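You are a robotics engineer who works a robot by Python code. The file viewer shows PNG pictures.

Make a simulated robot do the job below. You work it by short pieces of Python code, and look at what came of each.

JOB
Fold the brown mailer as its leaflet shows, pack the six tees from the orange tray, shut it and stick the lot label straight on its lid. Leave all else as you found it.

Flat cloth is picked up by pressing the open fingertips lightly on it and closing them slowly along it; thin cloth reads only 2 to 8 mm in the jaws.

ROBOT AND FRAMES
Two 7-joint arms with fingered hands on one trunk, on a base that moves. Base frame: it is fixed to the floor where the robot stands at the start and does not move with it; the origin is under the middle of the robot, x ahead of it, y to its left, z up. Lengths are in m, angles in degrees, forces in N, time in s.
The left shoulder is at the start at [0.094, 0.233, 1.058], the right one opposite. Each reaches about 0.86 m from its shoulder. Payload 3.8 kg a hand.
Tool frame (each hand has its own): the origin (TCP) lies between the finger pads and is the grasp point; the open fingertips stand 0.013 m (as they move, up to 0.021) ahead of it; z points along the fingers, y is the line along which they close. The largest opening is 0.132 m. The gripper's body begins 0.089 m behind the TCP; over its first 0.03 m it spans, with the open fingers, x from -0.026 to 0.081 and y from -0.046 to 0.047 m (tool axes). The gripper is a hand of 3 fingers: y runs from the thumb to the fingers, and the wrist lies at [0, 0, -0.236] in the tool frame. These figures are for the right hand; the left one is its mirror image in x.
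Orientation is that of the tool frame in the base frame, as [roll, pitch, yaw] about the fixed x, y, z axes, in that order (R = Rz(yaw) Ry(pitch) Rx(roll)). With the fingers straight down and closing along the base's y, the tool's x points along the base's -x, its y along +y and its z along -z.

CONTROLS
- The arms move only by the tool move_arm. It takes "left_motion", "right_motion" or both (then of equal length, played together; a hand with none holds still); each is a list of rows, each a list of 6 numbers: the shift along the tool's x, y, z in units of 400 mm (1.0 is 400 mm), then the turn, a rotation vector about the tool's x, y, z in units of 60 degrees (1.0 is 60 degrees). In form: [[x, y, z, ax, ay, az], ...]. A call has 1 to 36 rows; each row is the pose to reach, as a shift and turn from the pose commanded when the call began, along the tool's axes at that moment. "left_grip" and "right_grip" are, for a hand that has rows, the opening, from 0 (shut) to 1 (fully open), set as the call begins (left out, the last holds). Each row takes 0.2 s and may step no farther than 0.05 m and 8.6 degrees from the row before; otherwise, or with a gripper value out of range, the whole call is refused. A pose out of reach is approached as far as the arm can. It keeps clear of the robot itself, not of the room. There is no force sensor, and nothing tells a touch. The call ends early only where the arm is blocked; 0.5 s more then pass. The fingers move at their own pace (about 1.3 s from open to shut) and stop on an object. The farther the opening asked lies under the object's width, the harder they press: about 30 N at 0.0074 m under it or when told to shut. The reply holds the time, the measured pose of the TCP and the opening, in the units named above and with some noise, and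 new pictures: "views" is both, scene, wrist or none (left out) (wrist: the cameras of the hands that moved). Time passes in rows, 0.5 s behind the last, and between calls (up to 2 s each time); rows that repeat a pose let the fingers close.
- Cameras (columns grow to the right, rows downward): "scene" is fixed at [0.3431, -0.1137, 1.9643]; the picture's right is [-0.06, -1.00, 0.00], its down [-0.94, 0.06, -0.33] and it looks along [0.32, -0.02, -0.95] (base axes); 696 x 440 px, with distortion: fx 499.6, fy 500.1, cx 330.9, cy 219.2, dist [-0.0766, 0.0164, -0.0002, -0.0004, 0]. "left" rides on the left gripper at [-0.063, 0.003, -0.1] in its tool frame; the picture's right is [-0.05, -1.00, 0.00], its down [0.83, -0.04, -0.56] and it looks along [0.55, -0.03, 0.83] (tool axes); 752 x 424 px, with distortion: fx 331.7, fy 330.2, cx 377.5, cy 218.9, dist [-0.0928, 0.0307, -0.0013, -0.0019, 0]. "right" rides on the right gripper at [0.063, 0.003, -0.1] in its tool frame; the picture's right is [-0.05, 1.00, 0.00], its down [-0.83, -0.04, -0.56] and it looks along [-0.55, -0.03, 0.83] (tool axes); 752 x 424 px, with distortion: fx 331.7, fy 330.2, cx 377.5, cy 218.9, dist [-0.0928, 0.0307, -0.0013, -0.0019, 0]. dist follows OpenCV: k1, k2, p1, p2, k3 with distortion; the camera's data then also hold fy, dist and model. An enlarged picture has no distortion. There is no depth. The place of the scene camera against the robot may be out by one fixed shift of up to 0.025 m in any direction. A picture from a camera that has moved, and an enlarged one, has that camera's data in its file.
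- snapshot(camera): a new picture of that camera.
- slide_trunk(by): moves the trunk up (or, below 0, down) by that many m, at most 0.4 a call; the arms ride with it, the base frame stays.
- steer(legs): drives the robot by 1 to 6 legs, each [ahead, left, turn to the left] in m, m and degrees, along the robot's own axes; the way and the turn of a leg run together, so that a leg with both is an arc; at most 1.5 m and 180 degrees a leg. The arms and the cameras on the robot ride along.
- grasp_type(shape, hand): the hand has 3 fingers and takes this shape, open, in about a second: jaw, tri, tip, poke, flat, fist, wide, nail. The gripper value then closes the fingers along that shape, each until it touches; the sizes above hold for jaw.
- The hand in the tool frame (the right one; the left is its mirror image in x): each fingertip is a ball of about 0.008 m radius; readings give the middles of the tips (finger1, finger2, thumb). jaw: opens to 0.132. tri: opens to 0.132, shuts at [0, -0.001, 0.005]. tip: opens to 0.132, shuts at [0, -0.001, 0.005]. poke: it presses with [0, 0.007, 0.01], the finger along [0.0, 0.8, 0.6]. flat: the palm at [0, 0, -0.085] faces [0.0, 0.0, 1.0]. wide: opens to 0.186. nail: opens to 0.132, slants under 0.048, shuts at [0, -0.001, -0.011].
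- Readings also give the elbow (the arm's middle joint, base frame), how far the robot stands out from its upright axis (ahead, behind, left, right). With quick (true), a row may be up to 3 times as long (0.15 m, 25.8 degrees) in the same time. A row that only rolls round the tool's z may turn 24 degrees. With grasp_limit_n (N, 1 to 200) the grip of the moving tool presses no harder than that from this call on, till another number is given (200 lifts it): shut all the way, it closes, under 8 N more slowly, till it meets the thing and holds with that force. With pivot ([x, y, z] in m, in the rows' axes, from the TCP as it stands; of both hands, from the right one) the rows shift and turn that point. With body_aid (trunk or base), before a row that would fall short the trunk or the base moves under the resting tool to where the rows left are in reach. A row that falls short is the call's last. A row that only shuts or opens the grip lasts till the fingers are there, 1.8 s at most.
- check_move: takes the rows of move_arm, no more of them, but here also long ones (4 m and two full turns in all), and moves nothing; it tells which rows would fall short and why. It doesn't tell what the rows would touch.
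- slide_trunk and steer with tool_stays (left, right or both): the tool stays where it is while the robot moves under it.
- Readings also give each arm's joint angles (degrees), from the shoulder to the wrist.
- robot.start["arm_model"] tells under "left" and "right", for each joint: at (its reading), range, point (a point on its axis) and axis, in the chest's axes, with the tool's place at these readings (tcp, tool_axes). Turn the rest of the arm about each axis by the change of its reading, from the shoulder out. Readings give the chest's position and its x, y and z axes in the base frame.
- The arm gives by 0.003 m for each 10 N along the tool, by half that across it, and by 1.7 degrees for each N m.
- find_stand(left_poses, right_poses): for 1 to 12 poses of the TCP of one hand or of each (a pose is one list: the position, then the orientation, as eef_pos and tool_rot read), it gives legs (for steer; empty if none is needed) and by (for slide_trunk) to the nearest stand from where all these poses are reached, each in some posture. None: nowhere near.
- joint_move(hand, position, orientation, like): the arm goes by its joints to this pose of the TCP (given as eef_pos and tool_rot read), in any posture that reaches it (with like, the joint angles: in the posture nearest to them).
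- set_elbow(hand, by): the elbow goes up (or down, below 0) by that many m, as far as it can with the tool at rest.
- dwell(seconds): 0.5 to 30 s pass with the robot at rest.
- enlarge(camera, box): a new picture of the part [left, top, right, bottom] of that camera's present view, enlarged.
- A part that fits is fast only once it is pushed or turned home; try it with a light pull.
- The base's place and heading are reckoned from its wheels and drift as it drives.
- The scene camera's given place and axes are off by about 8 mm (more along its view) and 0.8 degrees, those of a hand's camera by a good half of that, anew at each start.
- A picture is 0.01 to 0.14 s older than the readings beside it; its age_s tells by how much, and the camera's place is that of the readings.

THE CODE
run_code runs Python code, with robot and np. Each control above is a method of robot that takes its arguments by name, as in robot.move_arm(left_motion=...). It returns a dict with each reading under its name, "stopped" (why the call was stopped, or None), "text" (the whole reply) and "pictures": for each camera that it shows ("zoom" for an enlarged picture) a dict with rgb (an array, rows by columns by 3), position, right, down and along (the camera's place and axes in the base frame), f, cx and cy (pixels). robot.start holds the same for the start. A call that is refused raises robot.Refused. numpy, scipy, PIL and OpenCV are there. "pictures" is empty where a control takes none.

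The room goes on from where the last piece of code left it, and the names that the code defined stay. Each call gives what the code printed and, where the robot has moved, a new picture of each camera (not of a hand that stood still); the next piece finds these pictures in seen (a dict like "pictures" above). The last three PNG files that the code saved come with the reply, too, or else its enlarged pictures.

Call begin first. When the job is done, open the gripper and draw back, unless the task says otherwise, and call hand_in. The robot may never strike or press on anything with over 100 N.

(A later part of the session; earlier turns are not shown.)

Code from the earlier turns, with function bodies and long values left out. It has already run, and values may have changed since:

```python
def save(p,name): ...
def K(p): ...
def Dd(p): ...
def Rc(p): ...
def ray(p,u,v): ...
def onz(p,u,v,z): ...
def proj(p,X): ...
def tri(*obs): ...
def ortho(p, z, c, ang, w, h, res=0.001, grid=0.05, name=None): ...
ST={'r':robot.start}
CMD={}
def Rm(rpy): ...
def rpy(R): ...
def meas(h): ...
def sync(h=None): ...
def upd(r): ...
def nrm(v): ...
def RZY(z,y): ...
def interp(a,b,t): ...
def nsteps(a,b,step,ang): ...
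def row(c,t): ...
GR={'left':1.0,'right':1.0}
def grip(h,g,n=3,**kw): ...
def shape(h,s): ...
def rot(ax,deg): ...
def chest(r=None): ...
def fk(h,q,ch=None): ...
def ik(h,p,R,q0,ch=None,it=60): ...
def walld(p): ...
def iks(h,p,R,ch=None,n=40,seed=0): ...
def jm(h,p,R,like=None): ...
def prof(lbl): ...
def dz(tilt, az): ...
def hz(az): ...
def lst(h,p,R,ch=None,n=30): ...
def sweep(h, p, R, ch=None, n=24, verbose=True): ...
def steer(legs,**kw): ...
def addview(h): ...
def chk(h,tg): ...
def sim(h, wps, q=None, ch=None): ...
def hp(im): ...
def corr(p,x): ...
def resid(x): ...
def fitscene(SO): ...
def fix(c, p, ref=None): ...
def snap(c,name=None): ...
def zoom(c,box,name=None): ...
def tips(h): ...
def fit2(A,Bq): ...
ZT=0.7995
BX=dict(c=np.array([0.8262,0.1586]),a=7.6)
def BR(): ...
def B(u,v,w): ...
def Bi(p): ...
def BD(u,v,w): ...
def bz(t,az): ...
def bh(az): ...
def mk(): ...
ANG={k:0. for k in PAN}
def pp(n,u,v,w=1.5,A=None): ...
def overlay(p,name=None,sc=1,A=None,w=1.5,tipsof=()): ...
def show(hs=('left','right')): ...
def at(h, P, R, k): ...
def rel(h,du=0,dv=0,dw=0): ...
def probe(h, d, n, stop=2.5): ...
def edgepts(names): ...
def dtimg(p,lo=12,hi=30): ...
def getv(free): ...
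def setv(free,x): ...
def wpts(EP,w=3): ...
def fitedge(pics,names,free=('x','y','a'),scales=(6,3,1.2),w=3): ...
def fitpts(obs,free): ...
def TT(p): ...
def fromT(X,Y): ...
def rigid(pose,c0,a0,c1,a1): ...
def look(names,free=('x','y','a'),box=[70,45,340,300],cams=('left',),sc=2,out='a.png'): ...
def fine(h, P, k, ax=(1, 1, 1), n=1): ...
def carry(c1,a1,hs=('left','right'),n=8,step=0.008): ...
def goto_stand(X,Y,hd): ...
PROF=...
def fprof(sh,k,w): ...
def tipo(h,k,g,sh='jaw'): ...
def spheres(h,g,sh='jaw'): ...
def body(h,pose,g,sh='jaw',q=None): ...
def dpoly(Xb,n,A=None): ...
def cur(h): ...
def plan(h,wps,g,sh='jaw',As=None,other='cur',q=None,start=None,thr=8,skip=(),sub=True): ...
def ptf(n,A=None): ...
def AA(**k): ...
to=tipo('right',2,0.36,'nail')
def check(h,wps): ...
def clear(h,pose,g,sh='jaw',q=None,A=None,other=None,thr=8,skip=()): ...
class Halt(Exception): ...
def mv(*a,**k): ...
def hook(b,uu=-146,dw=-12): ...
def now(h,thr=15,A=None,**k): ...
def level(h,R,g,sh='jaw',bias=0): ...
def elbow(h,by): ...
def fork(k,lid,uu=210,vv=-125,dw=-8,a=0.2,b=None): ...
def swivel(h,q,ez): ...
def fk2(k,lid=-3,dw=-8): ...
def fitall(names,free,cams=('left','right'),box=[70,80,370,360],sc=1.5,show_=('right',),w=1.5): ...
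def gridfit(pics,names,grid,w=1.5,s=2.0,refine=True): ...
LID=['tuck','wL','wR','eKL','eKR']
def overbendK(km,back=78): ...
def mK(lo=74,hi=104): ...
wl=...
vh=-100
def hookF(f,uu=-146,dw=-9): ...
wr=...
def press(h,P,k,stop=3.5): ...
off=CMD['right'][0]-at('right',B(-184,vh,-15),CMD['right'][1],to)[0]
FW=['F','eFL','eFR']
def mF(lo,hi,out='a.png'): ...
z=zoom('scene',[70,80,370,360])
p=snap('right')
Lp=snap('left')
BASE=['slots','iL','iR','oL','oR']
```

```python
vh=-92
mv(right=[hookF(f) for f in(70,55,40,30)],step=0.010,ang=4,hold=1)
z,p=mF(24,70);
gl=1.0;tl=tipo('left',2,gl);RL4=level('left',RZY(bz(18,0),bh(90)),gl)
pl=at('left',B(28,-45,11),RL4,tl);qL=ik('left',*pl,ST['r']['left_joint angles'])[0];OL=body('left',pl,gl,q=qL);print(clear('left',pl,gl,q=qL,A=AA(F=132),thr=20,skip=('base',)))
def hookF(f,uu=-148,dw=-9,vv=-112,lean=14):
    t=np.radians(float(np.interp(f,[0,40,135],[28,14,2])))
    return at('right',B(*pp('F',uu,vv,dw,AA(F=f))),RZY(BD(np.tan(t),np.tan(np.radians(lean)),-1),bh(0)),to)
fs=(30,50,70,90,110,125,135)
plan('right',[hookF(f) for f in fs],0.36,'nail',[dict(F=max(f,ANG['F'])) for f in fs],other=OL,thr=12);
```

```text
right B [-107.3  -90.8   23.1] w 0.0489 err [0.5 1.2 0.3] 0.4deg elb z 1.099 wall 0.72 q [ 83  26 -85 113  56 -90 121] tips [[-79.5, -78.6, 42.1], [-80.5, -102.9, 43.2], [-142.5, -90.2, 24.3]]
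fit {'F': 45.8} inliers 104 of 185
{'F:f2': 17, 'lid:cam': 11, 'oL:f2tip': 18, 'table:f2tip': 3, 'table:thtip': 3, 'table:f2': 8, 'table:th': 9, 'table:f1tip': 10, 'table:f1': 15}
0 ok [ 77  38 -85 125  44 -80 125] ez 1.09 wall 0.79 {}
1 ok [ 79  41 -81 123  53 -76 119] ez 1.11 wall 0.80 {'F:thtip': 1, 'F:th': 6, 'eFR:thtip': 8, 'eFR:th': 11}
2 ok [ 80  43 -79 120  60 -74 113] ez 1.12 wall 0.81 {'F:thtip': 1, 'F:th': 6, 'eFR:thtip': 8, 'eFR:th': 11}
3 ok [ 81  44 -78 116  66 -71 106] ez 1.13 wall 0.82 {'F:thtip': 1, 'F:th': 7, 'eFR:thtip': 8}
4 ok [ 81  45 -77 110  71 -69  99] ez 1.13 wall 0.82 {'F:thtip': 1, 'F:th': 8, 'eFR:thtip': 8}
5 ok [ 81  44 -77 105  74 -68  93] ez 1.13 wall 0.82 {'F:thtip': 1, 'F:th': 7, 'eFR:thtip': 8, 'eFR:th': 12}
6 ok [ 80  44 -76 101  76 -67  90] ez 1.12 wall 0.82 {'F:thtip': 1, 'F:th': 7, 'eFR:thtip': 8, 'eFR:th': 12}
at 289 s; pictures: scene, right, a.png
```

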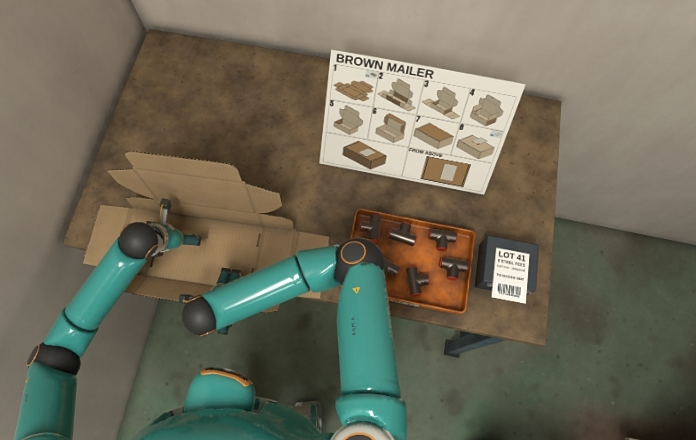

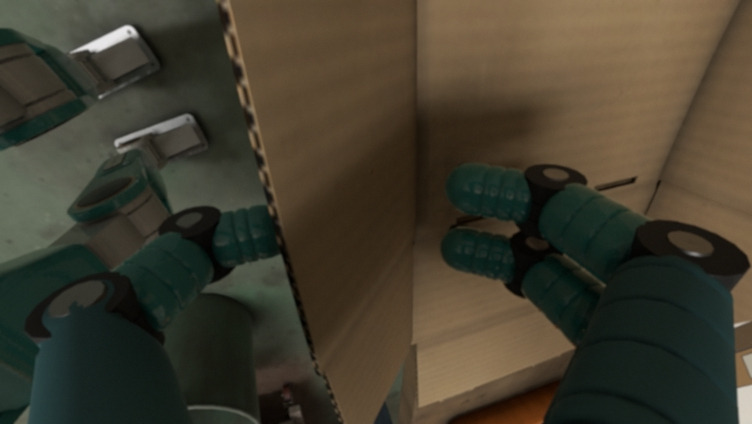

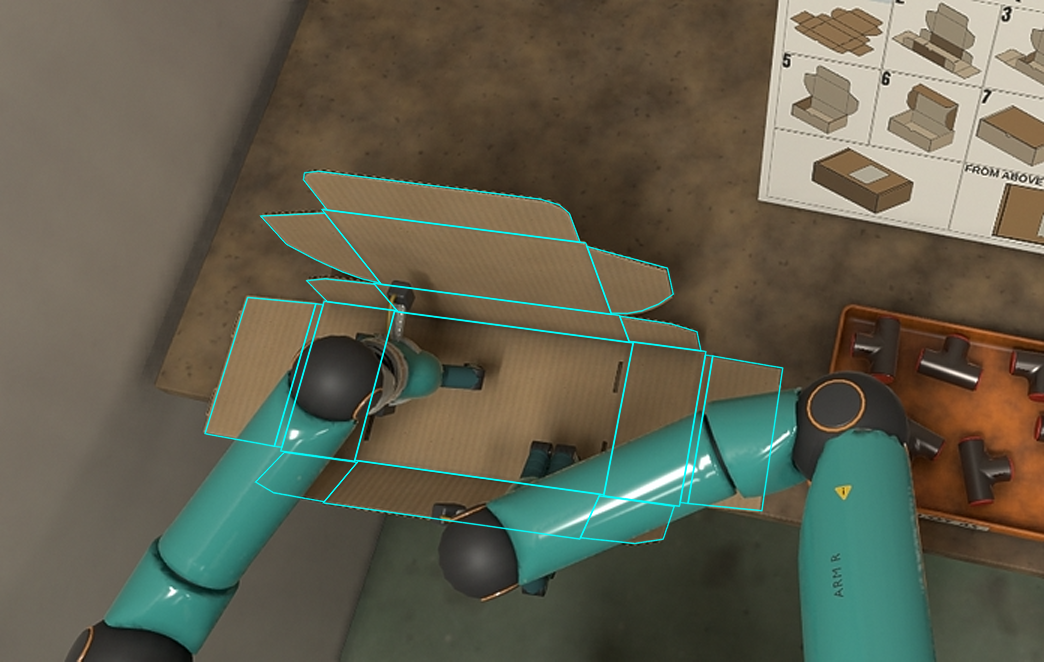

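```python
mv(right=hookF(32),step=0.012,quiet=True)
mv(left=rel('left',0,0,22),quiet=True)
mv(left=at('left',B(26,-55,32),RL4,tl),lg=1.0,step=0.015,hold=3,quiet=True)
press('left',(26,-55),2,stop=6.5)
mv(right=[hookF(f) for f in(45,55,65,75,85,95)],step=0.008,ang=4,hold=1)
def refit(names=None,rng=4,cams=('left','right')):
    z=zoom('scene',[70,80,370,360]);ps=[snap(c) for c in cams];x,y,a=getv(('x','y','a'))
    gridfit([z]+ps,names or BASE+LID,dict(x=x+np.arange(-rng,rng+1)*3.,y=y+np.arange(-2,3)*3.,a=a+np.arange(-rng,rng+1)*1.),w=2.5);return z,ps
z,ps=refit();gridfit([z,ps[1]],FW,dict(F=np.arange(70,104,2.)));overlay(z,'a.png',1.5);
```

```text
probe -1.1 [np.float64(-0.9), np.float64(-1.0), np.float64(-0.9), np.float64(0.4), np.float64(2.0), np.float64(4.1), np.float64(6.3), np.float64(8.6)]
left B [26.3 18.3 17.6] w 0.132 err [-1.  -0.5  8.6] 0.7deg elb z 0.956 wall 0.20 q [ 50  22 -34  94  31 -97 124] tips [[38.9, 91.7, 17.9], [17.2, 93.5, 10.0], [27.8, -56.5, 11.4]]
right B [ -54.1 -110.4   60.8] w 0.0489 err [-1.3 -0.4  0.4] 0.4deg elb z 1.128 wall 0.82 q [ 82  45 -78 115  67 -71 105] tips [[-23.3, -101.7, 77.0], [-24.1, -125.6, 72.5], [-88.1, -111.4, 67.5]]
fit {'x': 681.0, 'y': 154.0, 'a': -11.6} inliers 527 of 819
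fit {'F': 90.8} inliers 98 of 243
at 301 s; pictures: scene, right, left, a.png
```

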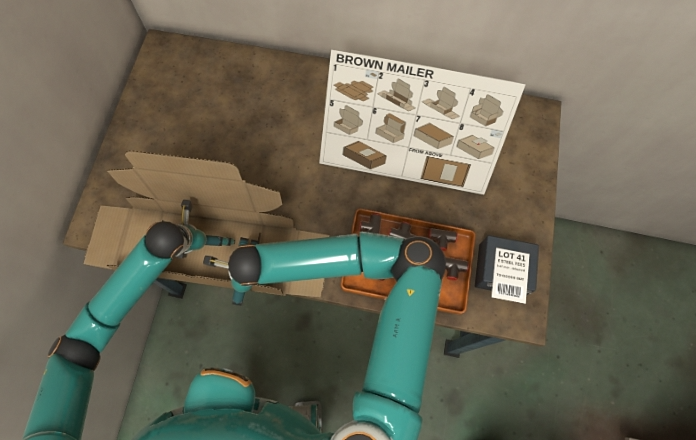

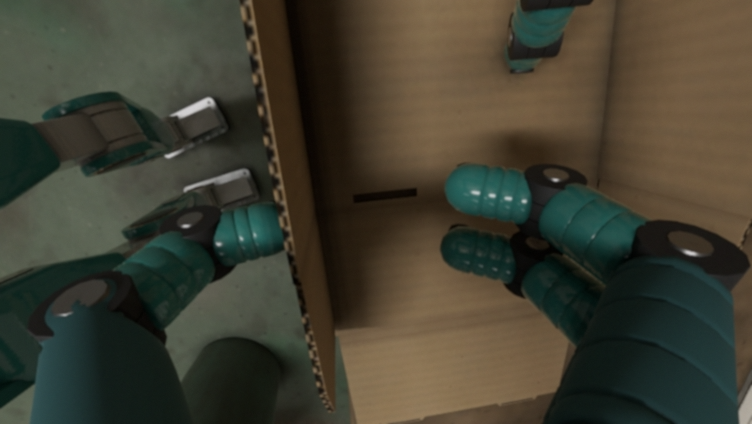

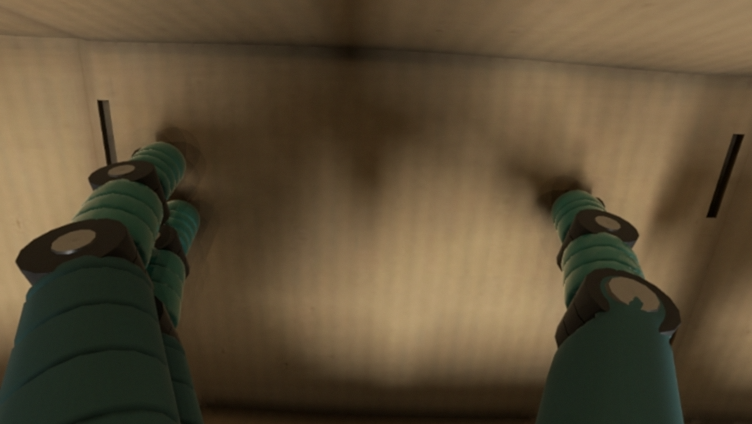

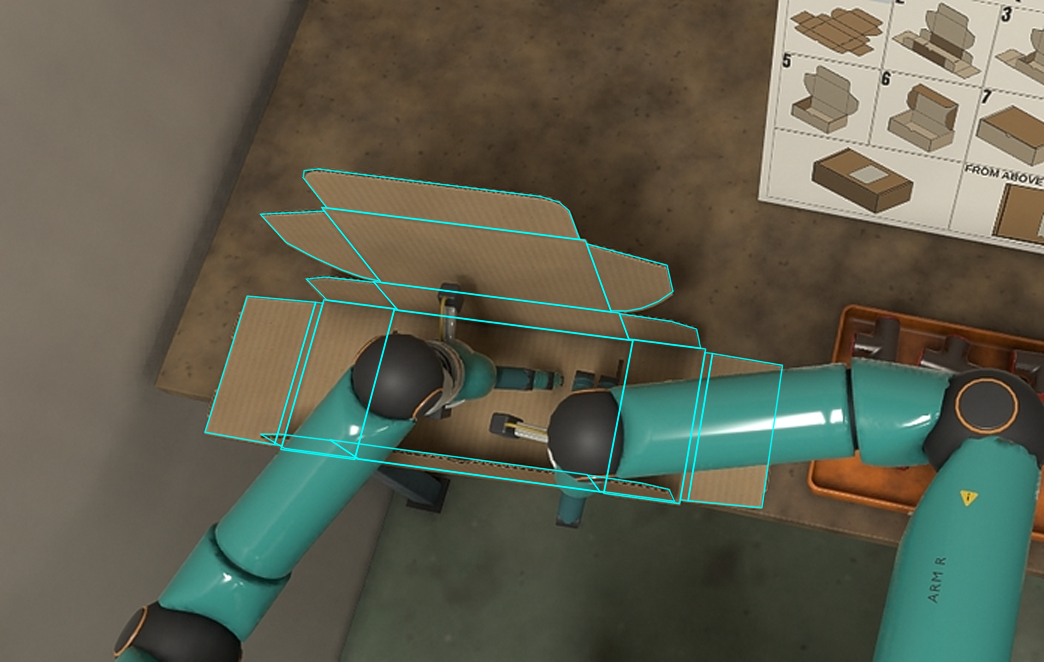

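```python
mv(right=[hookF(f,uu=-146) for f in(105,115,123,131)],step=0.008,ang=4,hold=3)
z=zoom('scene',[70,80,370,360]);p=snap('right')
mv(right=[hookF(f,uu=-146) for f in(120,105,90,72)],step=0.010,ang=4,hold=2)
z2,ps=refit(rng=2)
gridfit([z,p],FW,dict(F=np.arange(110,138,2.)));overlay(p,'c.png')
gridfit([z2,ps[1]],FW,dict(F=np.arange(70,104,2.)));overlay(z2,'a.png',1.5);overlay(ps[1],'b.png');
```

```text
right B [ -15.2 -107.8   48.8] w 0.0492 err [-0.5  1.6  2.4] 0.5deg elb z 1.122 wall 0.82 q [ 80  44 -76 103  76 -68  91] tips [[16.6, -98.7, 62.5], [16.0, -122.6, 57.8], [-49.7, -109.9, 56.1]]
right B [ -76.5 -110.7   52.8] w 0.0488 err [ 1.  -0.2 -0.2] 0.6deg elb z 1.121 wall 0.81 q [ 80  44 -79 119  61 -72 111] tips [[-46.3, -102.3, 70.3], [-47.1, -126.2, 65.5], [-110.3, -111.9, 58.8]]
fit {'x': 680.6, 'y': 153.8, 'a': -11.7} inliers 514 of 791
fit {'F': 131.8} inliers 117 of 242
fit {'F': 87.9} inliers 137 of 222
at 306 s; pictures: scene, right, c.png, a.png, b.png
```

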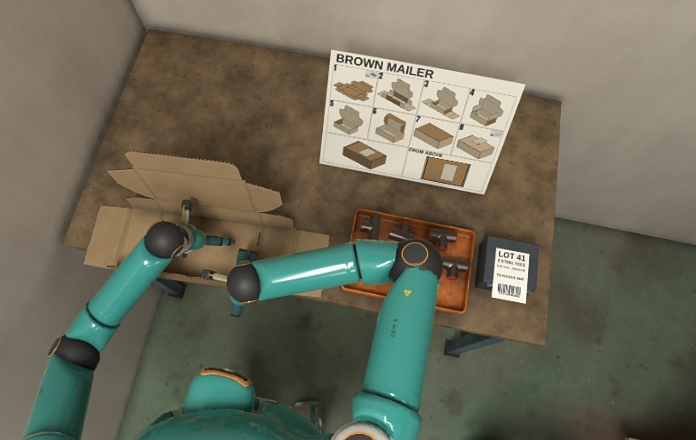

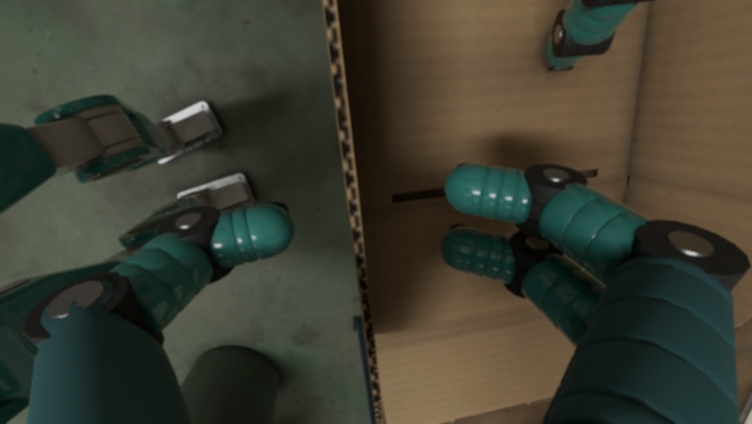

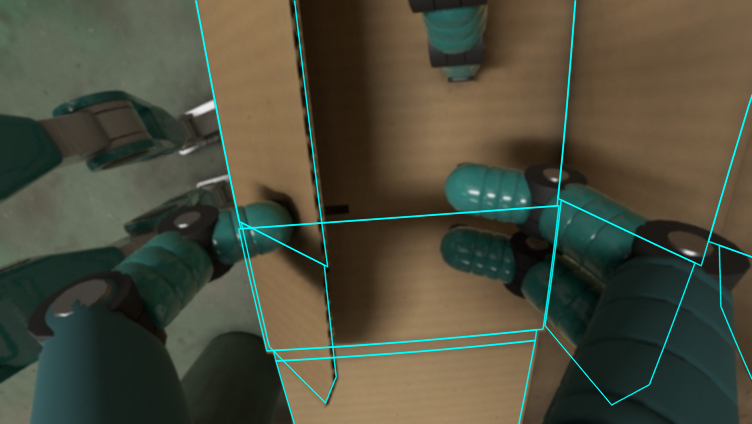

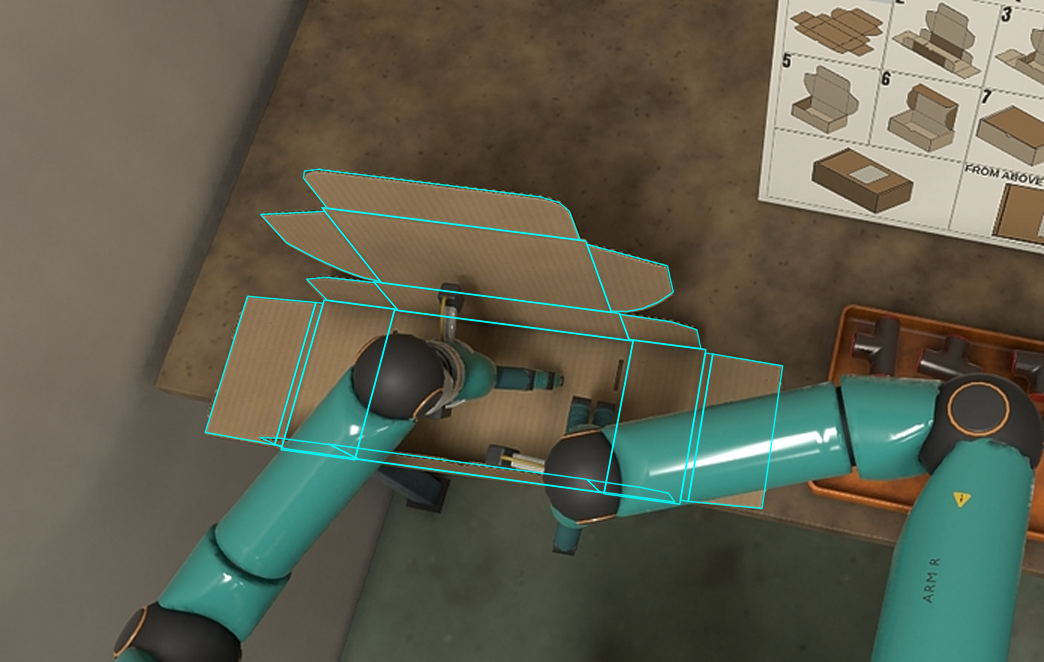

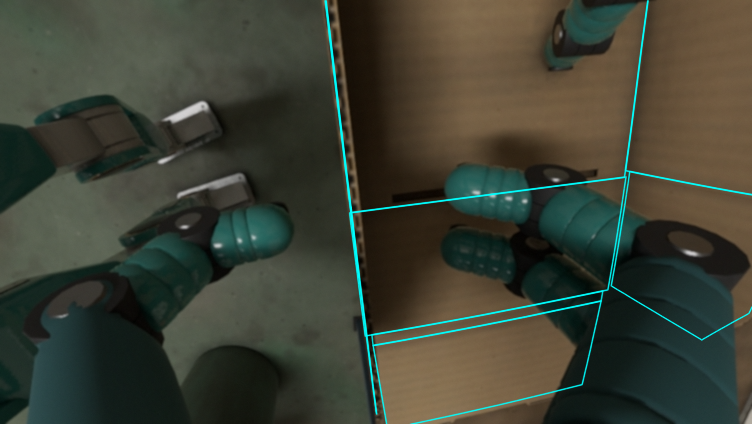

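```python
ANG['F']=88.5
Rv=RZY(BD(0.0,0.15,-1),bh(0));tfn=tipo('right',3,0.36,'nail')
wr=[at('right',B(-55,-108,60),Rv,tfn),at('right',B(-62,-108,28),Rv,tfn)]
plan('right',wr,0.36,'nail',thr=12)
mv(left=rel('left',-14,0,22),right=wr[0],step=0.015,quiet=True);mv(right=wr[1],step=0.015)
mv(right=rel('right',-30,0,0),step=0.005,hold=1)
mv(right=rel('right',12,0,0),step=0.01,quiet=True)
BX['c']=BX['c']-0.011*hz(-13)[:2];BX['a']-=3
z,ps=refit();gridfit([z,ps[1]],FW,dict(F=np.arange(80,96,2.)));overlay(z,'a.png',1.5);print(TT(BX['c']));show()
```

```text
0 ok [ 82  40 -79 111  75 -74 103] ez 1.13 wall 0.79 {}
1 ok [ 79  38 -81 110  71 -72 104] ez 1.11 wall 0.79 {'F:f2tip': 11, 'F:f1tip': 11}
right B [ -94.  -107.4   17.3] w 0.0488 err [-0.2 -1.1  0.2] 0.5deg elb z 1.107 wall 0.80 q [ 80  39 -81 110  71 -72 104] tips [[-61.9, -96.6, 28.8], [-62.3, -120.9, 26.6], [-126.4, -109.0, 28.8]]
right B [-124.2 -104.8   17.8] w 0.0488 err [-0.4  1.6  0.7] 0.5deg elb z 1.102 wall 0.78 q [ 79  37 -82 114  68 -74 110] tips [[-92.0, -94.0, 29.3], [-92.5, -118.2, 27.1], [-156.6, -106.3, 29.3]]
fit {'x': 667.3, 'y': 152.6, 'a': -14.4} inliers 480 of 817
fit {'F': 86.9} inliers 94 of 228
[ 0.045 -0.358]
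left B [22.7 25.4 29.5] w 0.1321 err [-0.5  2.1 -1.5] 0.3deg elb z 0.957 wall 0.20 q [  50   23  -34   98   32 -100  126] tips [[32.0, 99.4, 30.9], [10.4, 98.5, 22.3], [27.3, -49.4, 23.4]]
right B [ -94.  -106.4   17.3] w 0.0487 err [0.  0.7 0.2] 0.5deg elb z 1.103 wall 0.79 q [ 79  38 -81 113  69 -73 107] tips [[-62.2, -94.6, 30.1], [-61.7, -118.3, 26.5], [-126.3, -109.5, 28.8]]
at 312 s; pictures: scene, right, left, a.png
```

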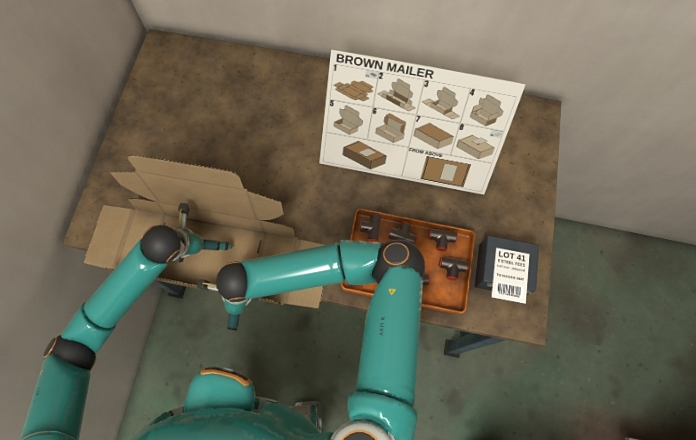

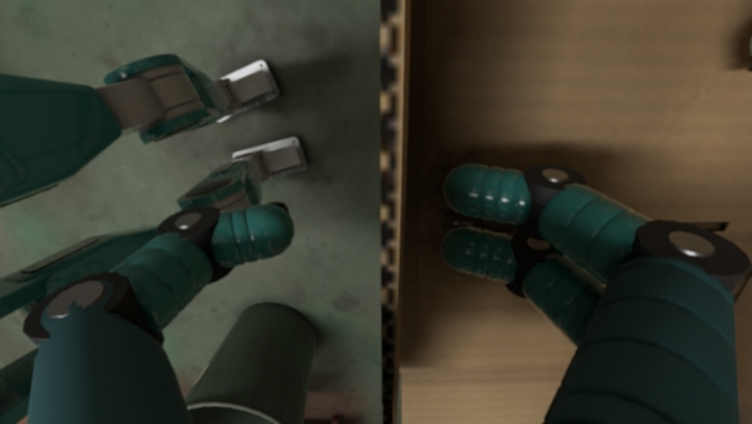

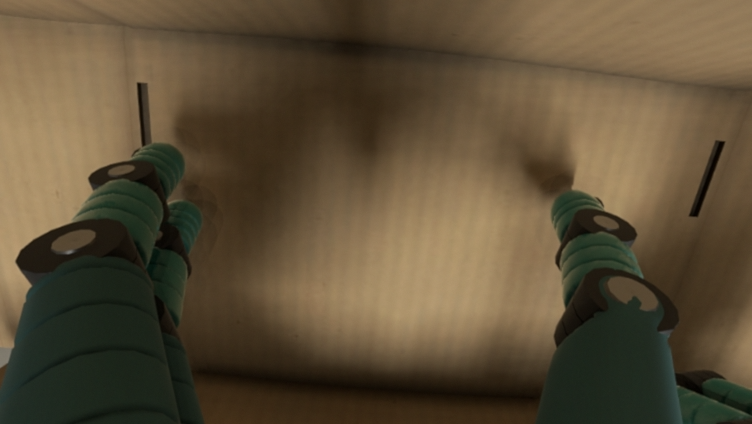

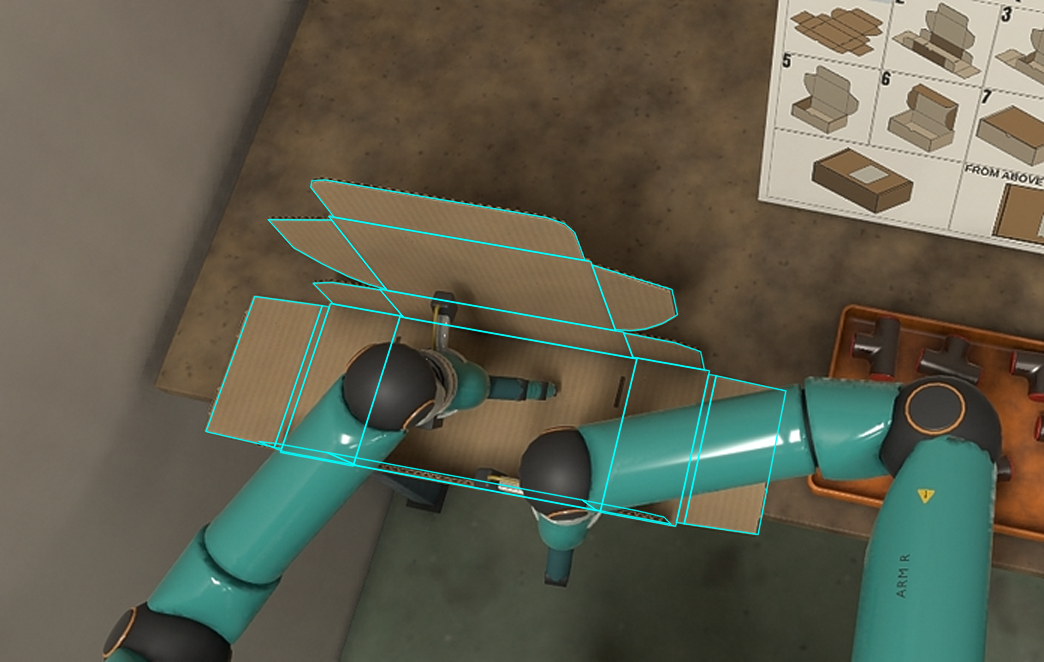

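```python
RL4=level('left',RZY(bz(20,0),bh(90)),1.0)
mv(left=at('left',B(20,-36,22),RL4,tl),step=0.015,quiet=True);press('left',(20,-36),2,stop=4.5)
RE=RZY(bz(55,90),bh(0))
wr=[rel('right',0,0,85),(B(-70,-170,150),RZY(bz(25,90),bh(0))),(B(-30,-235,150),RZY(bz(45,90),bh(0)))]
plan('right',wr,0.36,'nail',thr=15)
mv(right=wr)
shape('right','wide');WT={}
for g in(1.0,0.85,0.7,0.55,0.4,0.28,0.2):
    r=grip('right',g,n=3);WT[g]=np.array(r['right_fingertips']);print(g,r['right_width'],r['right_fingertips'])
grip('right',1.0,n=6);
```

```text
probe 0.0 [np.float64(-1.5), np.float64(-1.9), np.float64(0.2), np.float64(1.1), np.float64(2.7), np.float64(4.7)]
left B [18.6 37.9 17.6] w 0.1321 err [-1.4 -0.2  4.7] 0.5deg elb z 0.950 wall 0.18 q [ 47  26 -34 100  32 -96 122] tips [[31.1, 111.4, 18.8], [9.7, 111.6, 10.5], [20.1, -37.1, 12.2]]
0 ok [ 87  41 -75 117  80 -79 109] ez 1.15 wall 0.79 {'F:f1tip': 12, 'F:f2tip': 13, 'eFR:f2tip': 14}
1 ok [ 77  65 -64 132  82 -65 101] ez 1.17 wall 0.93 {}
2 ok [ 57  87 -58 130 101 -35  65] ez 1.18 wall 1.04 {}
right B [ -31.4 -233.9  150.3] w 0.0487 err [-1.4  1.1  0.3] 0.4deg elb z 1.182 wall 1.04 q [ 55  87 -56 131 101 -35  64] tips [[1.0, -233.3, 166.8], [0.2, -250.3, 149.8], [-63.8, -241.8, 158.6]]
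1.0 0.1853 [[0.0126, 0.1023, -0.013], [-0.0118, 0.1026, -0.0126], [0.0009, -0.1011, -0.0154]]
0.85 0.1605 [[0.0115, 0.0872, -0.0032], [-0.0121, 0.0861, -0.0033], [-0.0001, -0.0883, -0.0034]]
0.7 0.1297 [[0.0116, 0.072, 0.0046], [-0.0119, 0.0731, 0.0049], [0.0, -0.0742, 0.0032]]
0.55 0.0993 [[0.0126, 0.059, 0.0058], [-0.0115, 0.0599, 0.0067], [0.0004, -0.0598, 0.0041]]
0.4 0.0745 [[0.0128, 0.0447, 0.006], [-0.012, 0.0448, 0.0057], [0.0005, -0.0456, 0.0034]]
0.28 0.0516 [[0.0118, 0.0347, 0.0057], [-0.0123, 0.0344, 0.0049], [-0.0002, -0.0344, 0.0038]]
0.2 0.0372 [[0.0121, 0.0271, 0.0048], [-0.0118, 0.0266, 0.0045], [0.0002, -0.0274, 0.0039]]
at 333 s; pictures: scene, right, left
```

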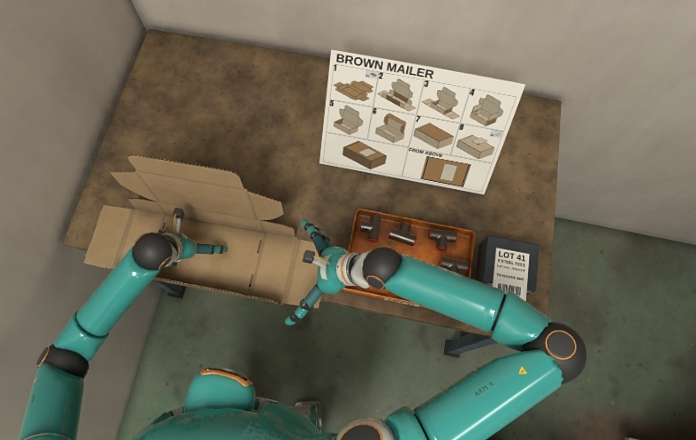

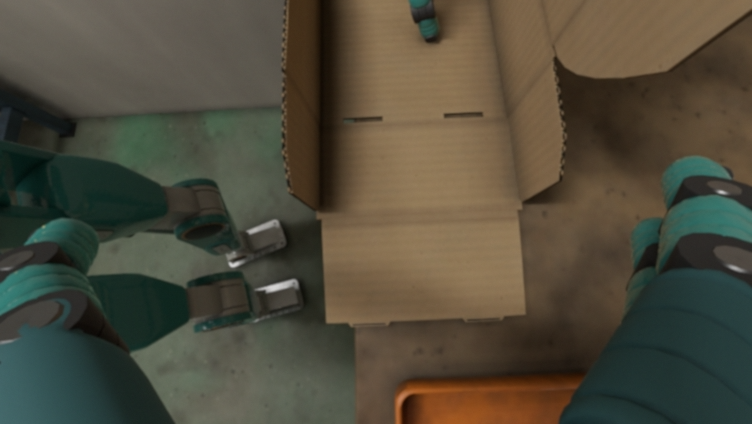

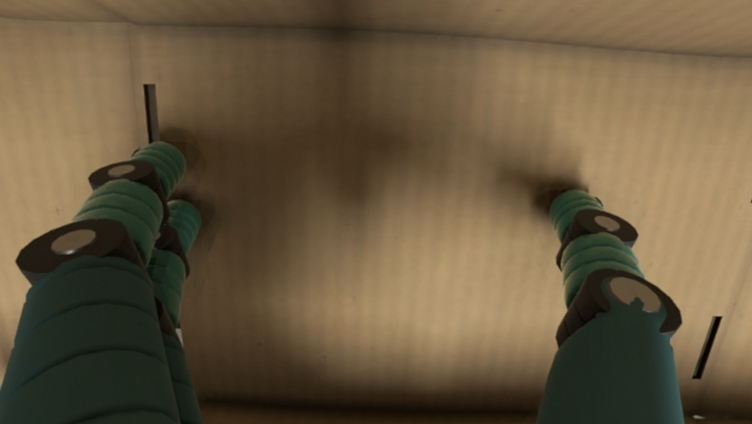

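```python
PROF['wide']={'f':{**PROF['jaw']['f'],160:[(87,-3),(80,-19),(64,-49)],186:[(102.3,-13),(91,-26),(69,-53)]},'t':{**PROF['jaw']['t'],160:[(88,-3.5),(81,-20),(64,-49)],186:[(101.5,-15),(90,-29),(69,-53)]}}
def earpose(h,e,r=60,w=27,slope=32,yaw=0,uc=0,wid=None):
    s=-1 if h=='right' else 1;er=np.radians(e)
    u=82-r*np.sin(er)+9.5*np.cos(er);v=126+r*np.cos(er)+9.5*np.sin(er)
    wid=wid or min(186,2*(u-8));g=wid/132
    R=rot([0,0,1],yaw)@RZY(bz(90-slope,-90*s),bh(0));o=(tipo(h,3,g,'wide')+tipo(h,2,g,'wide'))/2
    return at(h,B(uc,s*v,w),R,o),wid
def earang(h,pose,wid,n):
    nm,X,r=body(h,pose,wid/132,'wide');Xb=(X-np.r_[BX['c'],ZT])@BR()*1000;m=np.array([k[:2] in(('f1','f2') if n[1]=='K' else('th',)) for k in nm])
    for e in np.arange(170,-10,-0.5):
        if (dpoly(Xb[m],n,AA(**{n:e}))-r[m]).min()<0: return e
ES=(0,12,25,40,55,70,85,100,112,122,130)
p,wid=earpose('right',0,r=68,wid=186);pre=(p[0]+BD(0,-1,0)*0.03,p[1])
q=plan('right',[(pre[0]+[0,0,0.05],pre[1]),pre,p],186/132,'wide',thr=12);c=p
for e in ES:
    p,wid=earpose('right',e,r=float(np.interp(e,[0,40,90],[66,62,58])),yaw=float(np.interp(e,[60,110],[0,-4])),uc=-1);a1,a2=earang('right',p,wid,'eKR'),earang('right',p,wid,'eFR');print(e,round(wid),a1,a2,end=' ')
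    q=plan('right',[p],wid/132,'wide',[dict(eKR=a1 or 0,eFR=a2 or 0)],q=q,start=c,thr=10,sub=False,skip=('eKR','eFR'));c=p
```

```text
0 ok [ 40  73 -53 115 115 -26  33] ez 1.09 wall 1.02 {}
1 ok [ 36  67 -53 108 116 -26  25] ez 1.05 wall 1.01 {'table:f2tip': 8, 'table:f2': 10, 'TRAY:palm': 8}
2 ok [ 41  65 -58 108 110 -24  32] ez 1.05 wall 0.99 {'eFR:th': -3, 'eFR:thtip': 9, 'eKR:f1': -8, 'eKR:f1tip': 9, 'eKR:f2': 0, 'table:f2tip': 8, 'table:f2': 10, 'eKR:f2tip': 10, 'oR:f2': 12}
0 167 13.0 8.0 0 ok [ 41  66 -58 109 111 -24  32] ez 1.05 wall 1.00 {'oR:f2tip': 7, 'oR:f2': 8, 'table:f2tip': 9}
12 140 17.5 13.0 0 ok [ 40  67 -57 109 112 -24  31] ez 1.06 wall 1.00 {'oR:f2tip': 6, 'oR:f2': 8, 'sR:f2tip': 9, 'sR:f2': 9, 'table:f2tip': 9}
25 112 29.0 24.5 0 ok [ 40  67 -57 109 111 -24  32] ez 1.06 wall 1.00 {'oR:f2tip': 6, 'oR:f2': 8, 'table:f2tip': 9}
40 83 45.0 39.5 0 ok [ 42  66 -58 109 110 -24  34] ez 1.06 wall 1.00 {'oR:f2tip': 6, 'oR:f2': 8, 'table:f2tip': 9}
55 59 61.0 54.0 0 ok [ 44  65 -60 109 108 -23  36] ez 1.06 wall 0.99 {'oR:f2tip': 6, 'oR:f2': 8, 'table:f2tip': 9}
70 42 76.0 69.5 0 ok [ 46  64 -63 109 103 -20  42] ez 1.06 wall 0.98 {'oR:f2tip': 6, 'oR:f2': 7, 'table:f2tip': 9}
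85 33 90.5 85.0 0 ok [ 50  63 -67 109  97 -17  51] ez 1.06 wall 0.97 {'oR:f2tip': 6, 'oR:f2': 7, 'table:f2tip': 9}
100 30 104.5 100.5 0 ok [ 53  61 -71 110  87 -15  62] ez 1.06 wall 0.96 {'base:f2tip': 6, 'base:f2': 8, 'oR:f2tip': 6, 'oR:f2': 7, 'table:f2tip': 9}
112 33 116.0 113.0 0 ok [ 54  59 -71 109  78 -15  71] ez 1.06 wall 0.95 {'base:f2tip': 6, 'base:f2': 7, 'oR:f2': 8, 'oR:f2tip': 8, 'table:f2tip': 9}
122 40 125.0 123.5 0 ok [ 54  58 -70 109  76 -16  74] ez 1.05 wall 0.94 {'base:f2tip': 6, 'base:f2': 7, 'table:f2tip': 9}
130 47 132.5 131.5 0 ok [ 54  56 -70 108  74 -17  76] ez 1.05 wall 0.94 {'base:f2tip': 6, 'base:f2': 7, 'table:f2tip': 9}
at 333 s; pictures: none, as the robot has not moved
```

```python
p,wid=earpose('right',0,r=73,wid=186,uc=-1);pre=(p[0]+BD(0,-1,0)*0.025,p[1])
mv(right=[(pre[0]+[0,0,0.05],pre[1]),pre],hold=1)
OFF={'right':CMD['right'][0]-meas('right')[0],'left':np.zeros(3)}
def o_(h,p): return (p[0]+OFF[h],p[1])
mv(right=o_('right',p),step=0.01,quiet=True)
def earsgo(h,es):
    s=1 if h=='right' else -1
    for e in es:
        p,wid=earpose(h,e,r=float(np.interp(e,[0,40,90],[68,62,58])),yaw=s*float(np.interp(e,[60,110],[0,-4])),uc=-1,wid=None if e<85 else max(34,2*(82-58*np.sin(np.radians(e))+9.5*np.cos(np.radians(e))-8)))
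        mv(**{h:o_(h,p),h[0]+'g':wid/186},step=0.008,quiet=True)
earsgo('right',(0,12,25,40,55,70,85))
ANG.update(eKR=88,eFR=85);p=snap('right');gridfit([p],['eKR','eFR'],dict(eKR=np.arange(70,104,3.),eFR=np.arange(70,104,3.)));overlay(p,'a.png');show()
```

```text
right B [  -2.5 -210.9   20.8] w 0.1845 err [-1.1  1.3  1.2] 0.5deg elb z 1.051 wall 1.01 q [ 35  67 -53 108 116 -26  25] tips [[98.4, -214.1, 36.8], [98.1, -225.3, 16.4], [-104.7, -224.8, 28.9]]
fit {'eKR': 87.1, 'eFR': 87.3} inliers 44 of 87
left B [18.7 35.9 17.8] w 0.1321 err [-1.4 -2.1  4.9] 0.5deg elb z 0.946 wall 0.18 q [ 47  26 -34 101  31 -96 122] tips [[31.2, 109.4, 19.0], [9.3, 109.7, 11.0], [19.6, -39.6, 12.5]]
right B [  -0.6 -145.1   27.6] w 0.0305 err [-1.3  0.5 -0.6] 0.2deg elb z 1.062 wall 0.97 q [ 50  63 -68 109  98 -16  49] tips [[19.9, -136.6, 35.4], [20.4, -148.8, 15.2], [-19.9, -141.9, 26.9]]
at 342 s; pictures: scene, right, a.png
```

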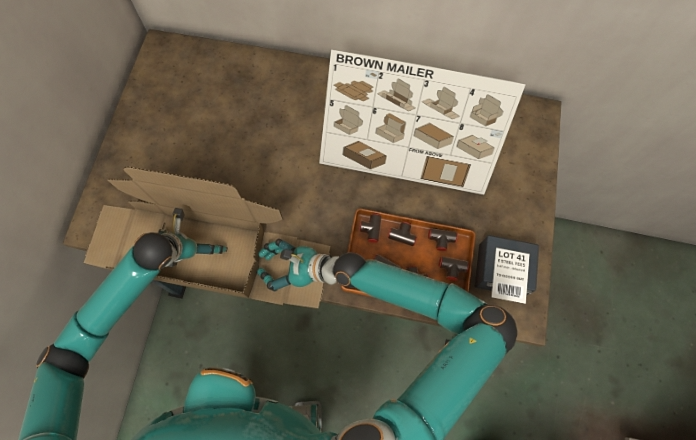

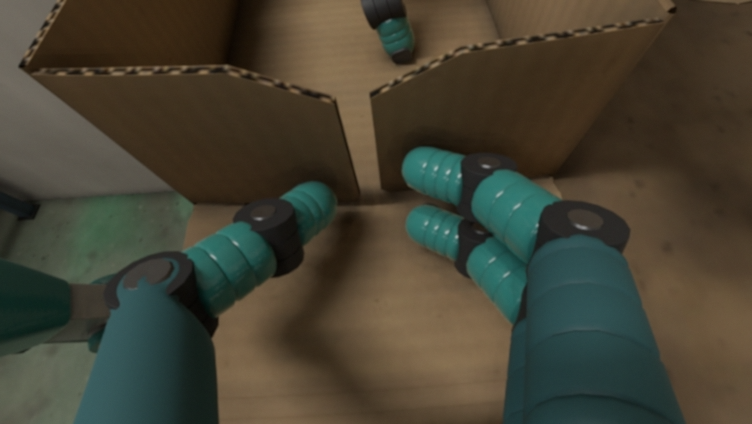

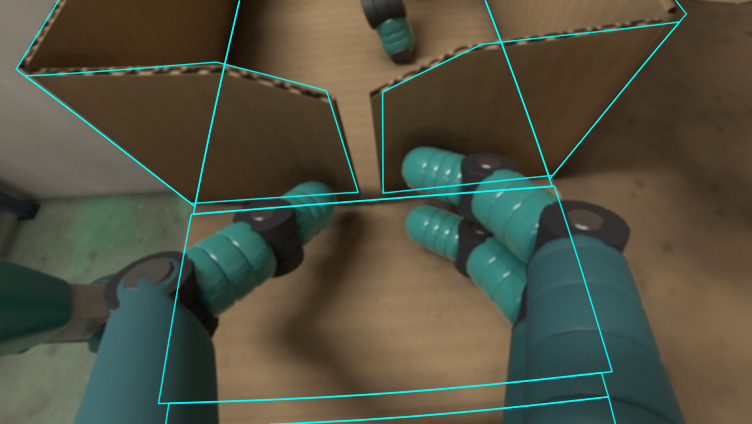

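```python
earsgo('right',(97,108,118,126))
grip('right',GR['right'],n=2)
def mE(p,n1,n2,lo,hi,z=None):
    gridfit([p],[n1],{n1:np.arange(lo,hi,3.),'K':np.arange(78,95,2.)});gridfit([p],[n2],{n2:np.arange(lo,hi,3.),'F':np.arange(78,95,2.)})
p=snap('right');mE(p,'eKR','eFR',110,145);overlay(p,'c.png')
mv(right=rel('right',0,-85,10),step=0.012,hold=2)
p=snap('right');mE(p,'eKR','eFR',60,110);overlay(p,'b.png');z=mK();overlay(z,'a.png',1.5);
```

```text
fit {'eKR': 121.4, 'K': 84.7} inliers 19 of 36
fit {'eFR': 125.6, 'F': 88.2} inliers 14 of 35
right B [   1.  -188.1   37.2] w 0.0424 err [ 0.4  1.6 -1. ] 0.5deg elb z 1.076 wall 1.00 q [ 45  70 -64 113 108 -16  39] tips [[31.0, -179.5, 44.7], [30.5, -192.3, 24.2], [-29.9, -182.6, 35.0]]
fit {'eKR': 90.8, 'K': 85.5} inliers 20 of 32
fit {'eFR': 92.0, 'F': 86.9} inliers 28 of 41
fit {'K': 87.6, 'lid': -0.9} inliers 288 of 304
at 350 s; pictures: scene, right, c.png, b.png, a.png
```

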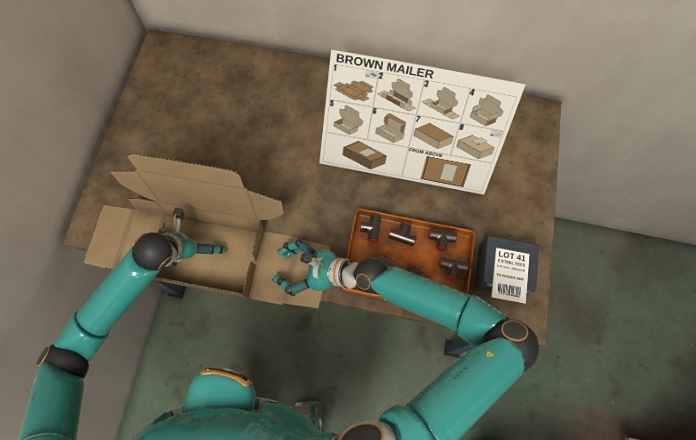

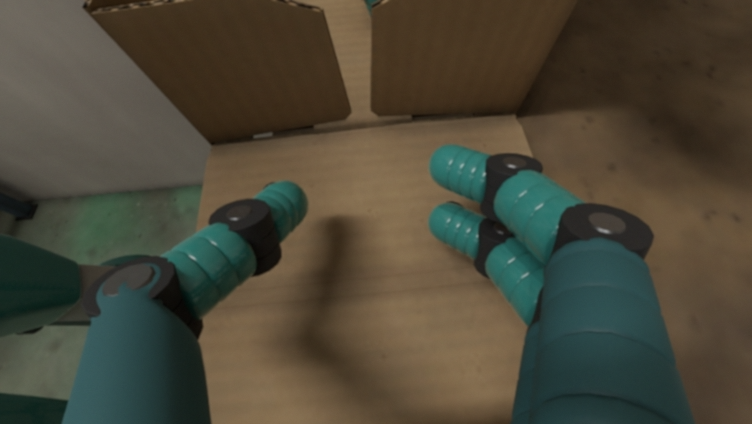

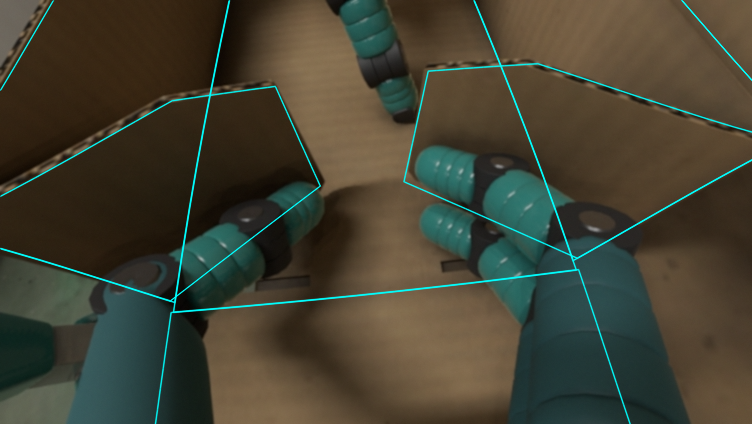

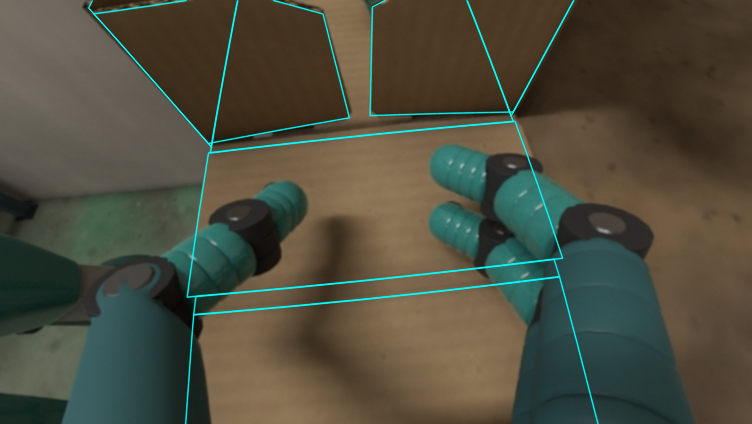

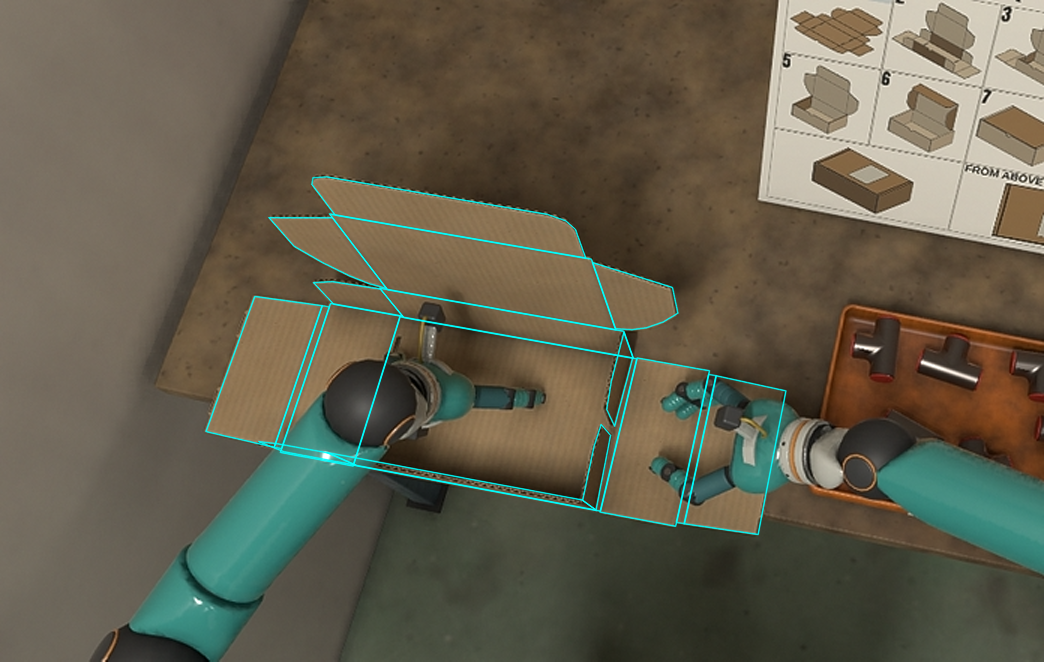

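```python
ANG.update(K=87.5,F=87,eKR=91,eFR=91)
def lift1(h,o,r=135,uu=-70,yaw=None,off=-10,g=1.0,extra=0):
    s=-1 if h=='right' else 1;n='R' if h=='right' else 'L';A=AA(**{'o'+n:o,'s'+n:0,'i'+n:0})
    P=pp('i'+n,uu,s*(130+r),off,A);t=np.radians(o+extra)
    yaw=float(np.interp(o,[0,30,70],[18,14,0])) if yaw is None else yaw
    z=np.array([0,-s*np.cos(t),-np.sin(t)]);y=np.array([0,-s*np.sin(t),np.cos(t)]);z=z+np.array([np.tan(np.radians(yaw)),0,0])
    return at(h,B(*P),RZY(BR()@z,BR()@y),tipo(h,3,g))
def roll(h,ph,r=55,gap=0,uu=0,o=90):
    s=-1 if h=='right' else 1;n='R' if h=='right' else 'L';A=AA(**{'o'+n:o,'s'+n:ph/2,'i'+n:ph/2})
    Pf=pp('i'+n,uu,s*(216+r),-8.5,A)
    vt=np.interp(ph,[0,20,45,70,90],[286,262,195,152,141+gap]) if ph<90 else 139.5+gap
    wt=np.interp(ph,[0,20,45,70,90,135,160,180],[135,125,100,72,60,36,27,24]);Pt=np.array([uu,s*vt,wt])
    y=Pf-Pt;wid=min(132,np.linalg.norm(y)-16.5);y=nrm(y);z=np.array([0,y[2]*np.sign(y[1]),-abs(y[1])]);g=wid/132
    return at(h,B(*Pf),RZY(BR()@z,BR()@y),tipo(h,3,g)),g,{'o'+n:o,'s'+n:ph/2,'i'+n:ph/2}
p0=lift1('right',0,off=-22);pre=(p0[0]+BD(-1,0,0)*0.035,p0[1])
app=[(B(-20,-270,130),RZY(bz(58,90),bh(0))),(B(-110,-290,120),RZY(BD(0.25,1,-0.35),BD(0.4,0,1))),(pre[0]+[0,0,0.10],pre[1]),pre,p0]
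q=plan('right',app,1.0,thr=12)
os_=(8,16,28,40,52,64,76,88);us=(-70,-70,-70,-70,-65,-45,-20,0)
W1=[lift1('right',o,uu=u) for o,u in zip(os_,us)]
q=plan('right',W1,1.0,As=[dict(oR=o) for o in os_],q=q,start=p0,thr=10);c=W1[-1]
for ph in(0,20,45,70,90,112,135,160,175):
    p,g,A=roll('right',ph);print(ph,round(g*132),end=' ');q=plan('right',[p],g,As=[A],q=q,start=c,thr=8,sub=False);c=p
```

```text
0 ok [ 31  88 -43 123 132 -28  22] ez 1.16 wall 1.07 {}
1 ok [-21  71  -7 139 117 -17 -48] ez 1.08 wall 1.11 {}
2 ok [ -19   26   -6  107  125  -49 -110] ez 0.91 wall 0.97 {}
3 ok [ -12   19   -6   83  128  -60 -125] ez 0.88 wall 0.92 {'iR:f2tip': 8, 'iR:f2': 9}
4 ok [  -6   20   -5   79  128  -60 -124] ez 0.87 wall 0.92 {'table:f2tip': 1, 'table:f2': 2}
0 ok [ -11   27   -7   94  122  -50 -112] ez 0.89 wall 0.96 {'iR:f2tip': 2, 'table:f2tip': 1, 'table:f2': 2, 'iR:f2': 3, 'iR:f1tip': 3, 'iR:f1': 4}
1 ok [ -13   36  -10  106  114  -41 -100] ez 0.92 wall 1.00 {'iR:f2tip': 2, 'iR:f2': 2, 'iR:f1tip': 3, 'iR:f1': 4}
2 ok [-11  54 -16 120  95 -29 -70] ez 0.98 wall 1.06 {'iR:f2tip': 2, 'iR:f2': 2, 'iR:f1tip': 2, 'iR:f1': 3}
3 ok [ -3  65 -18 131  72 -36 -37] ez 1.02 wall 1.08 {'iR:f2tip': 2, 'iR:f2': 2, 'iR:f1tip': 2, 'iR:f1': 3}
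4 ok [ 11  68 -19 136  69 -56 -20] ez 1.04 wall 1.06 {'iR:f2tip': 2, 'iR:f1tip': 2, 'iR:f2': 2, 'iR:f1': 2, 'table:thtip': 8, 'table:th': 8}
5 ok [ 33  65 -27 133  74 -76 -12] ez 1.05 wall 1.01 {'iR:f1tip': 2, 'iR:f2tip': 2, 'iR:f1': 2, 'iR:f2': 2, 'TRAY:th': 3, 'TRAY:thtip': 2}
6 ok [ 52  58 -36 124  78 -93  -6] ez 1.06 wall 0.94 {'iR:f1tip': 2, 'iR:f2tip': 2, 'iR:f1': 2, 'iR:f2': 2, 'TRAY:thtip': 10}
7 ok [  67   49  -44  114   78 -106   -2] ez 1.09 wall 0.87 {'iR:f1tip': 2, 'iR:f2tip': 2, 'iR:f2': 2, 'iR:f1': 2}
0 130 0 ok [  67   48  -43  113   78 -106   -2] ez 1.09 wall 0.87 {'iR:f1tip': 0, 'iR:f2tip': 0, 'iR:f1': 1, 'iR:f2': 1}
20 127 0 ok [  67   46  -43  112   77 -103   -2] ez 1.08 wall 0.86 {'iR:f1tip': 0, 'iR:f2tip': 0, 'iR:f1': 3, 'iR:f2': 3}
45 89 0 ok [ 62  44 -41 112  72 -92  -4] ez 1.05 wall 0.86 {'iR:f1tip': 0, 'iR:f2tip': 0, 'iR:f1': 4, 'iR:f2': 4}
70 69 0 ok [ 54  42 -39 112  68 -80  -8] ez 1.02 wall 0.87 {'iR:f1tip': 1, 'iR:f2tip': 1, 'iR:f1': 5, 'iR:f2': 5}
90 62 0 ok [ 56  40 -42 109  66 -81  -8] ez 1.02 wall 0.85 {'oR:thtip': 1, 'oR:th': 5, 'iR:f1tip': 0, 'iR:f2tip': 0, 'iR:f1': 6, 'iR:f2': 6}
112 58 0 ok [ 60  37 -47 105  65 -87  -6] ez 1.02 wall 0.83 {'eKR:thtip': 8, 'oR:thtip': 1, 'oR:th': 5, 'iR:f1tip': 0, 'iR:f2tip': 0, 'iR:f1': 6, 'iR:f2': 6}
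135 48 0 ok [ 62  34 -50 101  64 -90  -5] ez 1.02 wall 0.81 {'eFR:thtip': 8, 'eKR:thtip': 8, 'oR:thtip': 1, 'oR:th': 5, 'iR:f1tip': 1, 'iR:f2tip': 1, 'iR:f2': 6, 'iR:f1': 6}
160 29 0 ok [ 64  33 -53  98  63 -93  -5] ez 1.03 wall 0.80 {'eFR:thtip': 8, 'eKR:thtip': 7, 'oR:thtip': 1, 'oR:th': 5, 'iR:f1tip': 0, 'iR:f2tip': 1, 'iR:f1': 5, 'iR:f2': 5}
175 16 0 ok [ 66  31 -55  96  63 -97  -4] ez 1.03 wall 0.78 {'eFR:thtip': 7, 'eKR:thtip': 7, 'oR:thtip': 1, 'oR:th': 4, 'iR:f1tip': 0, 'iR:f2tip': 0, 'iR:f2': 5, 'iR:f1': 5}
at 350 s; pictures: none, as the robot has not moved
```

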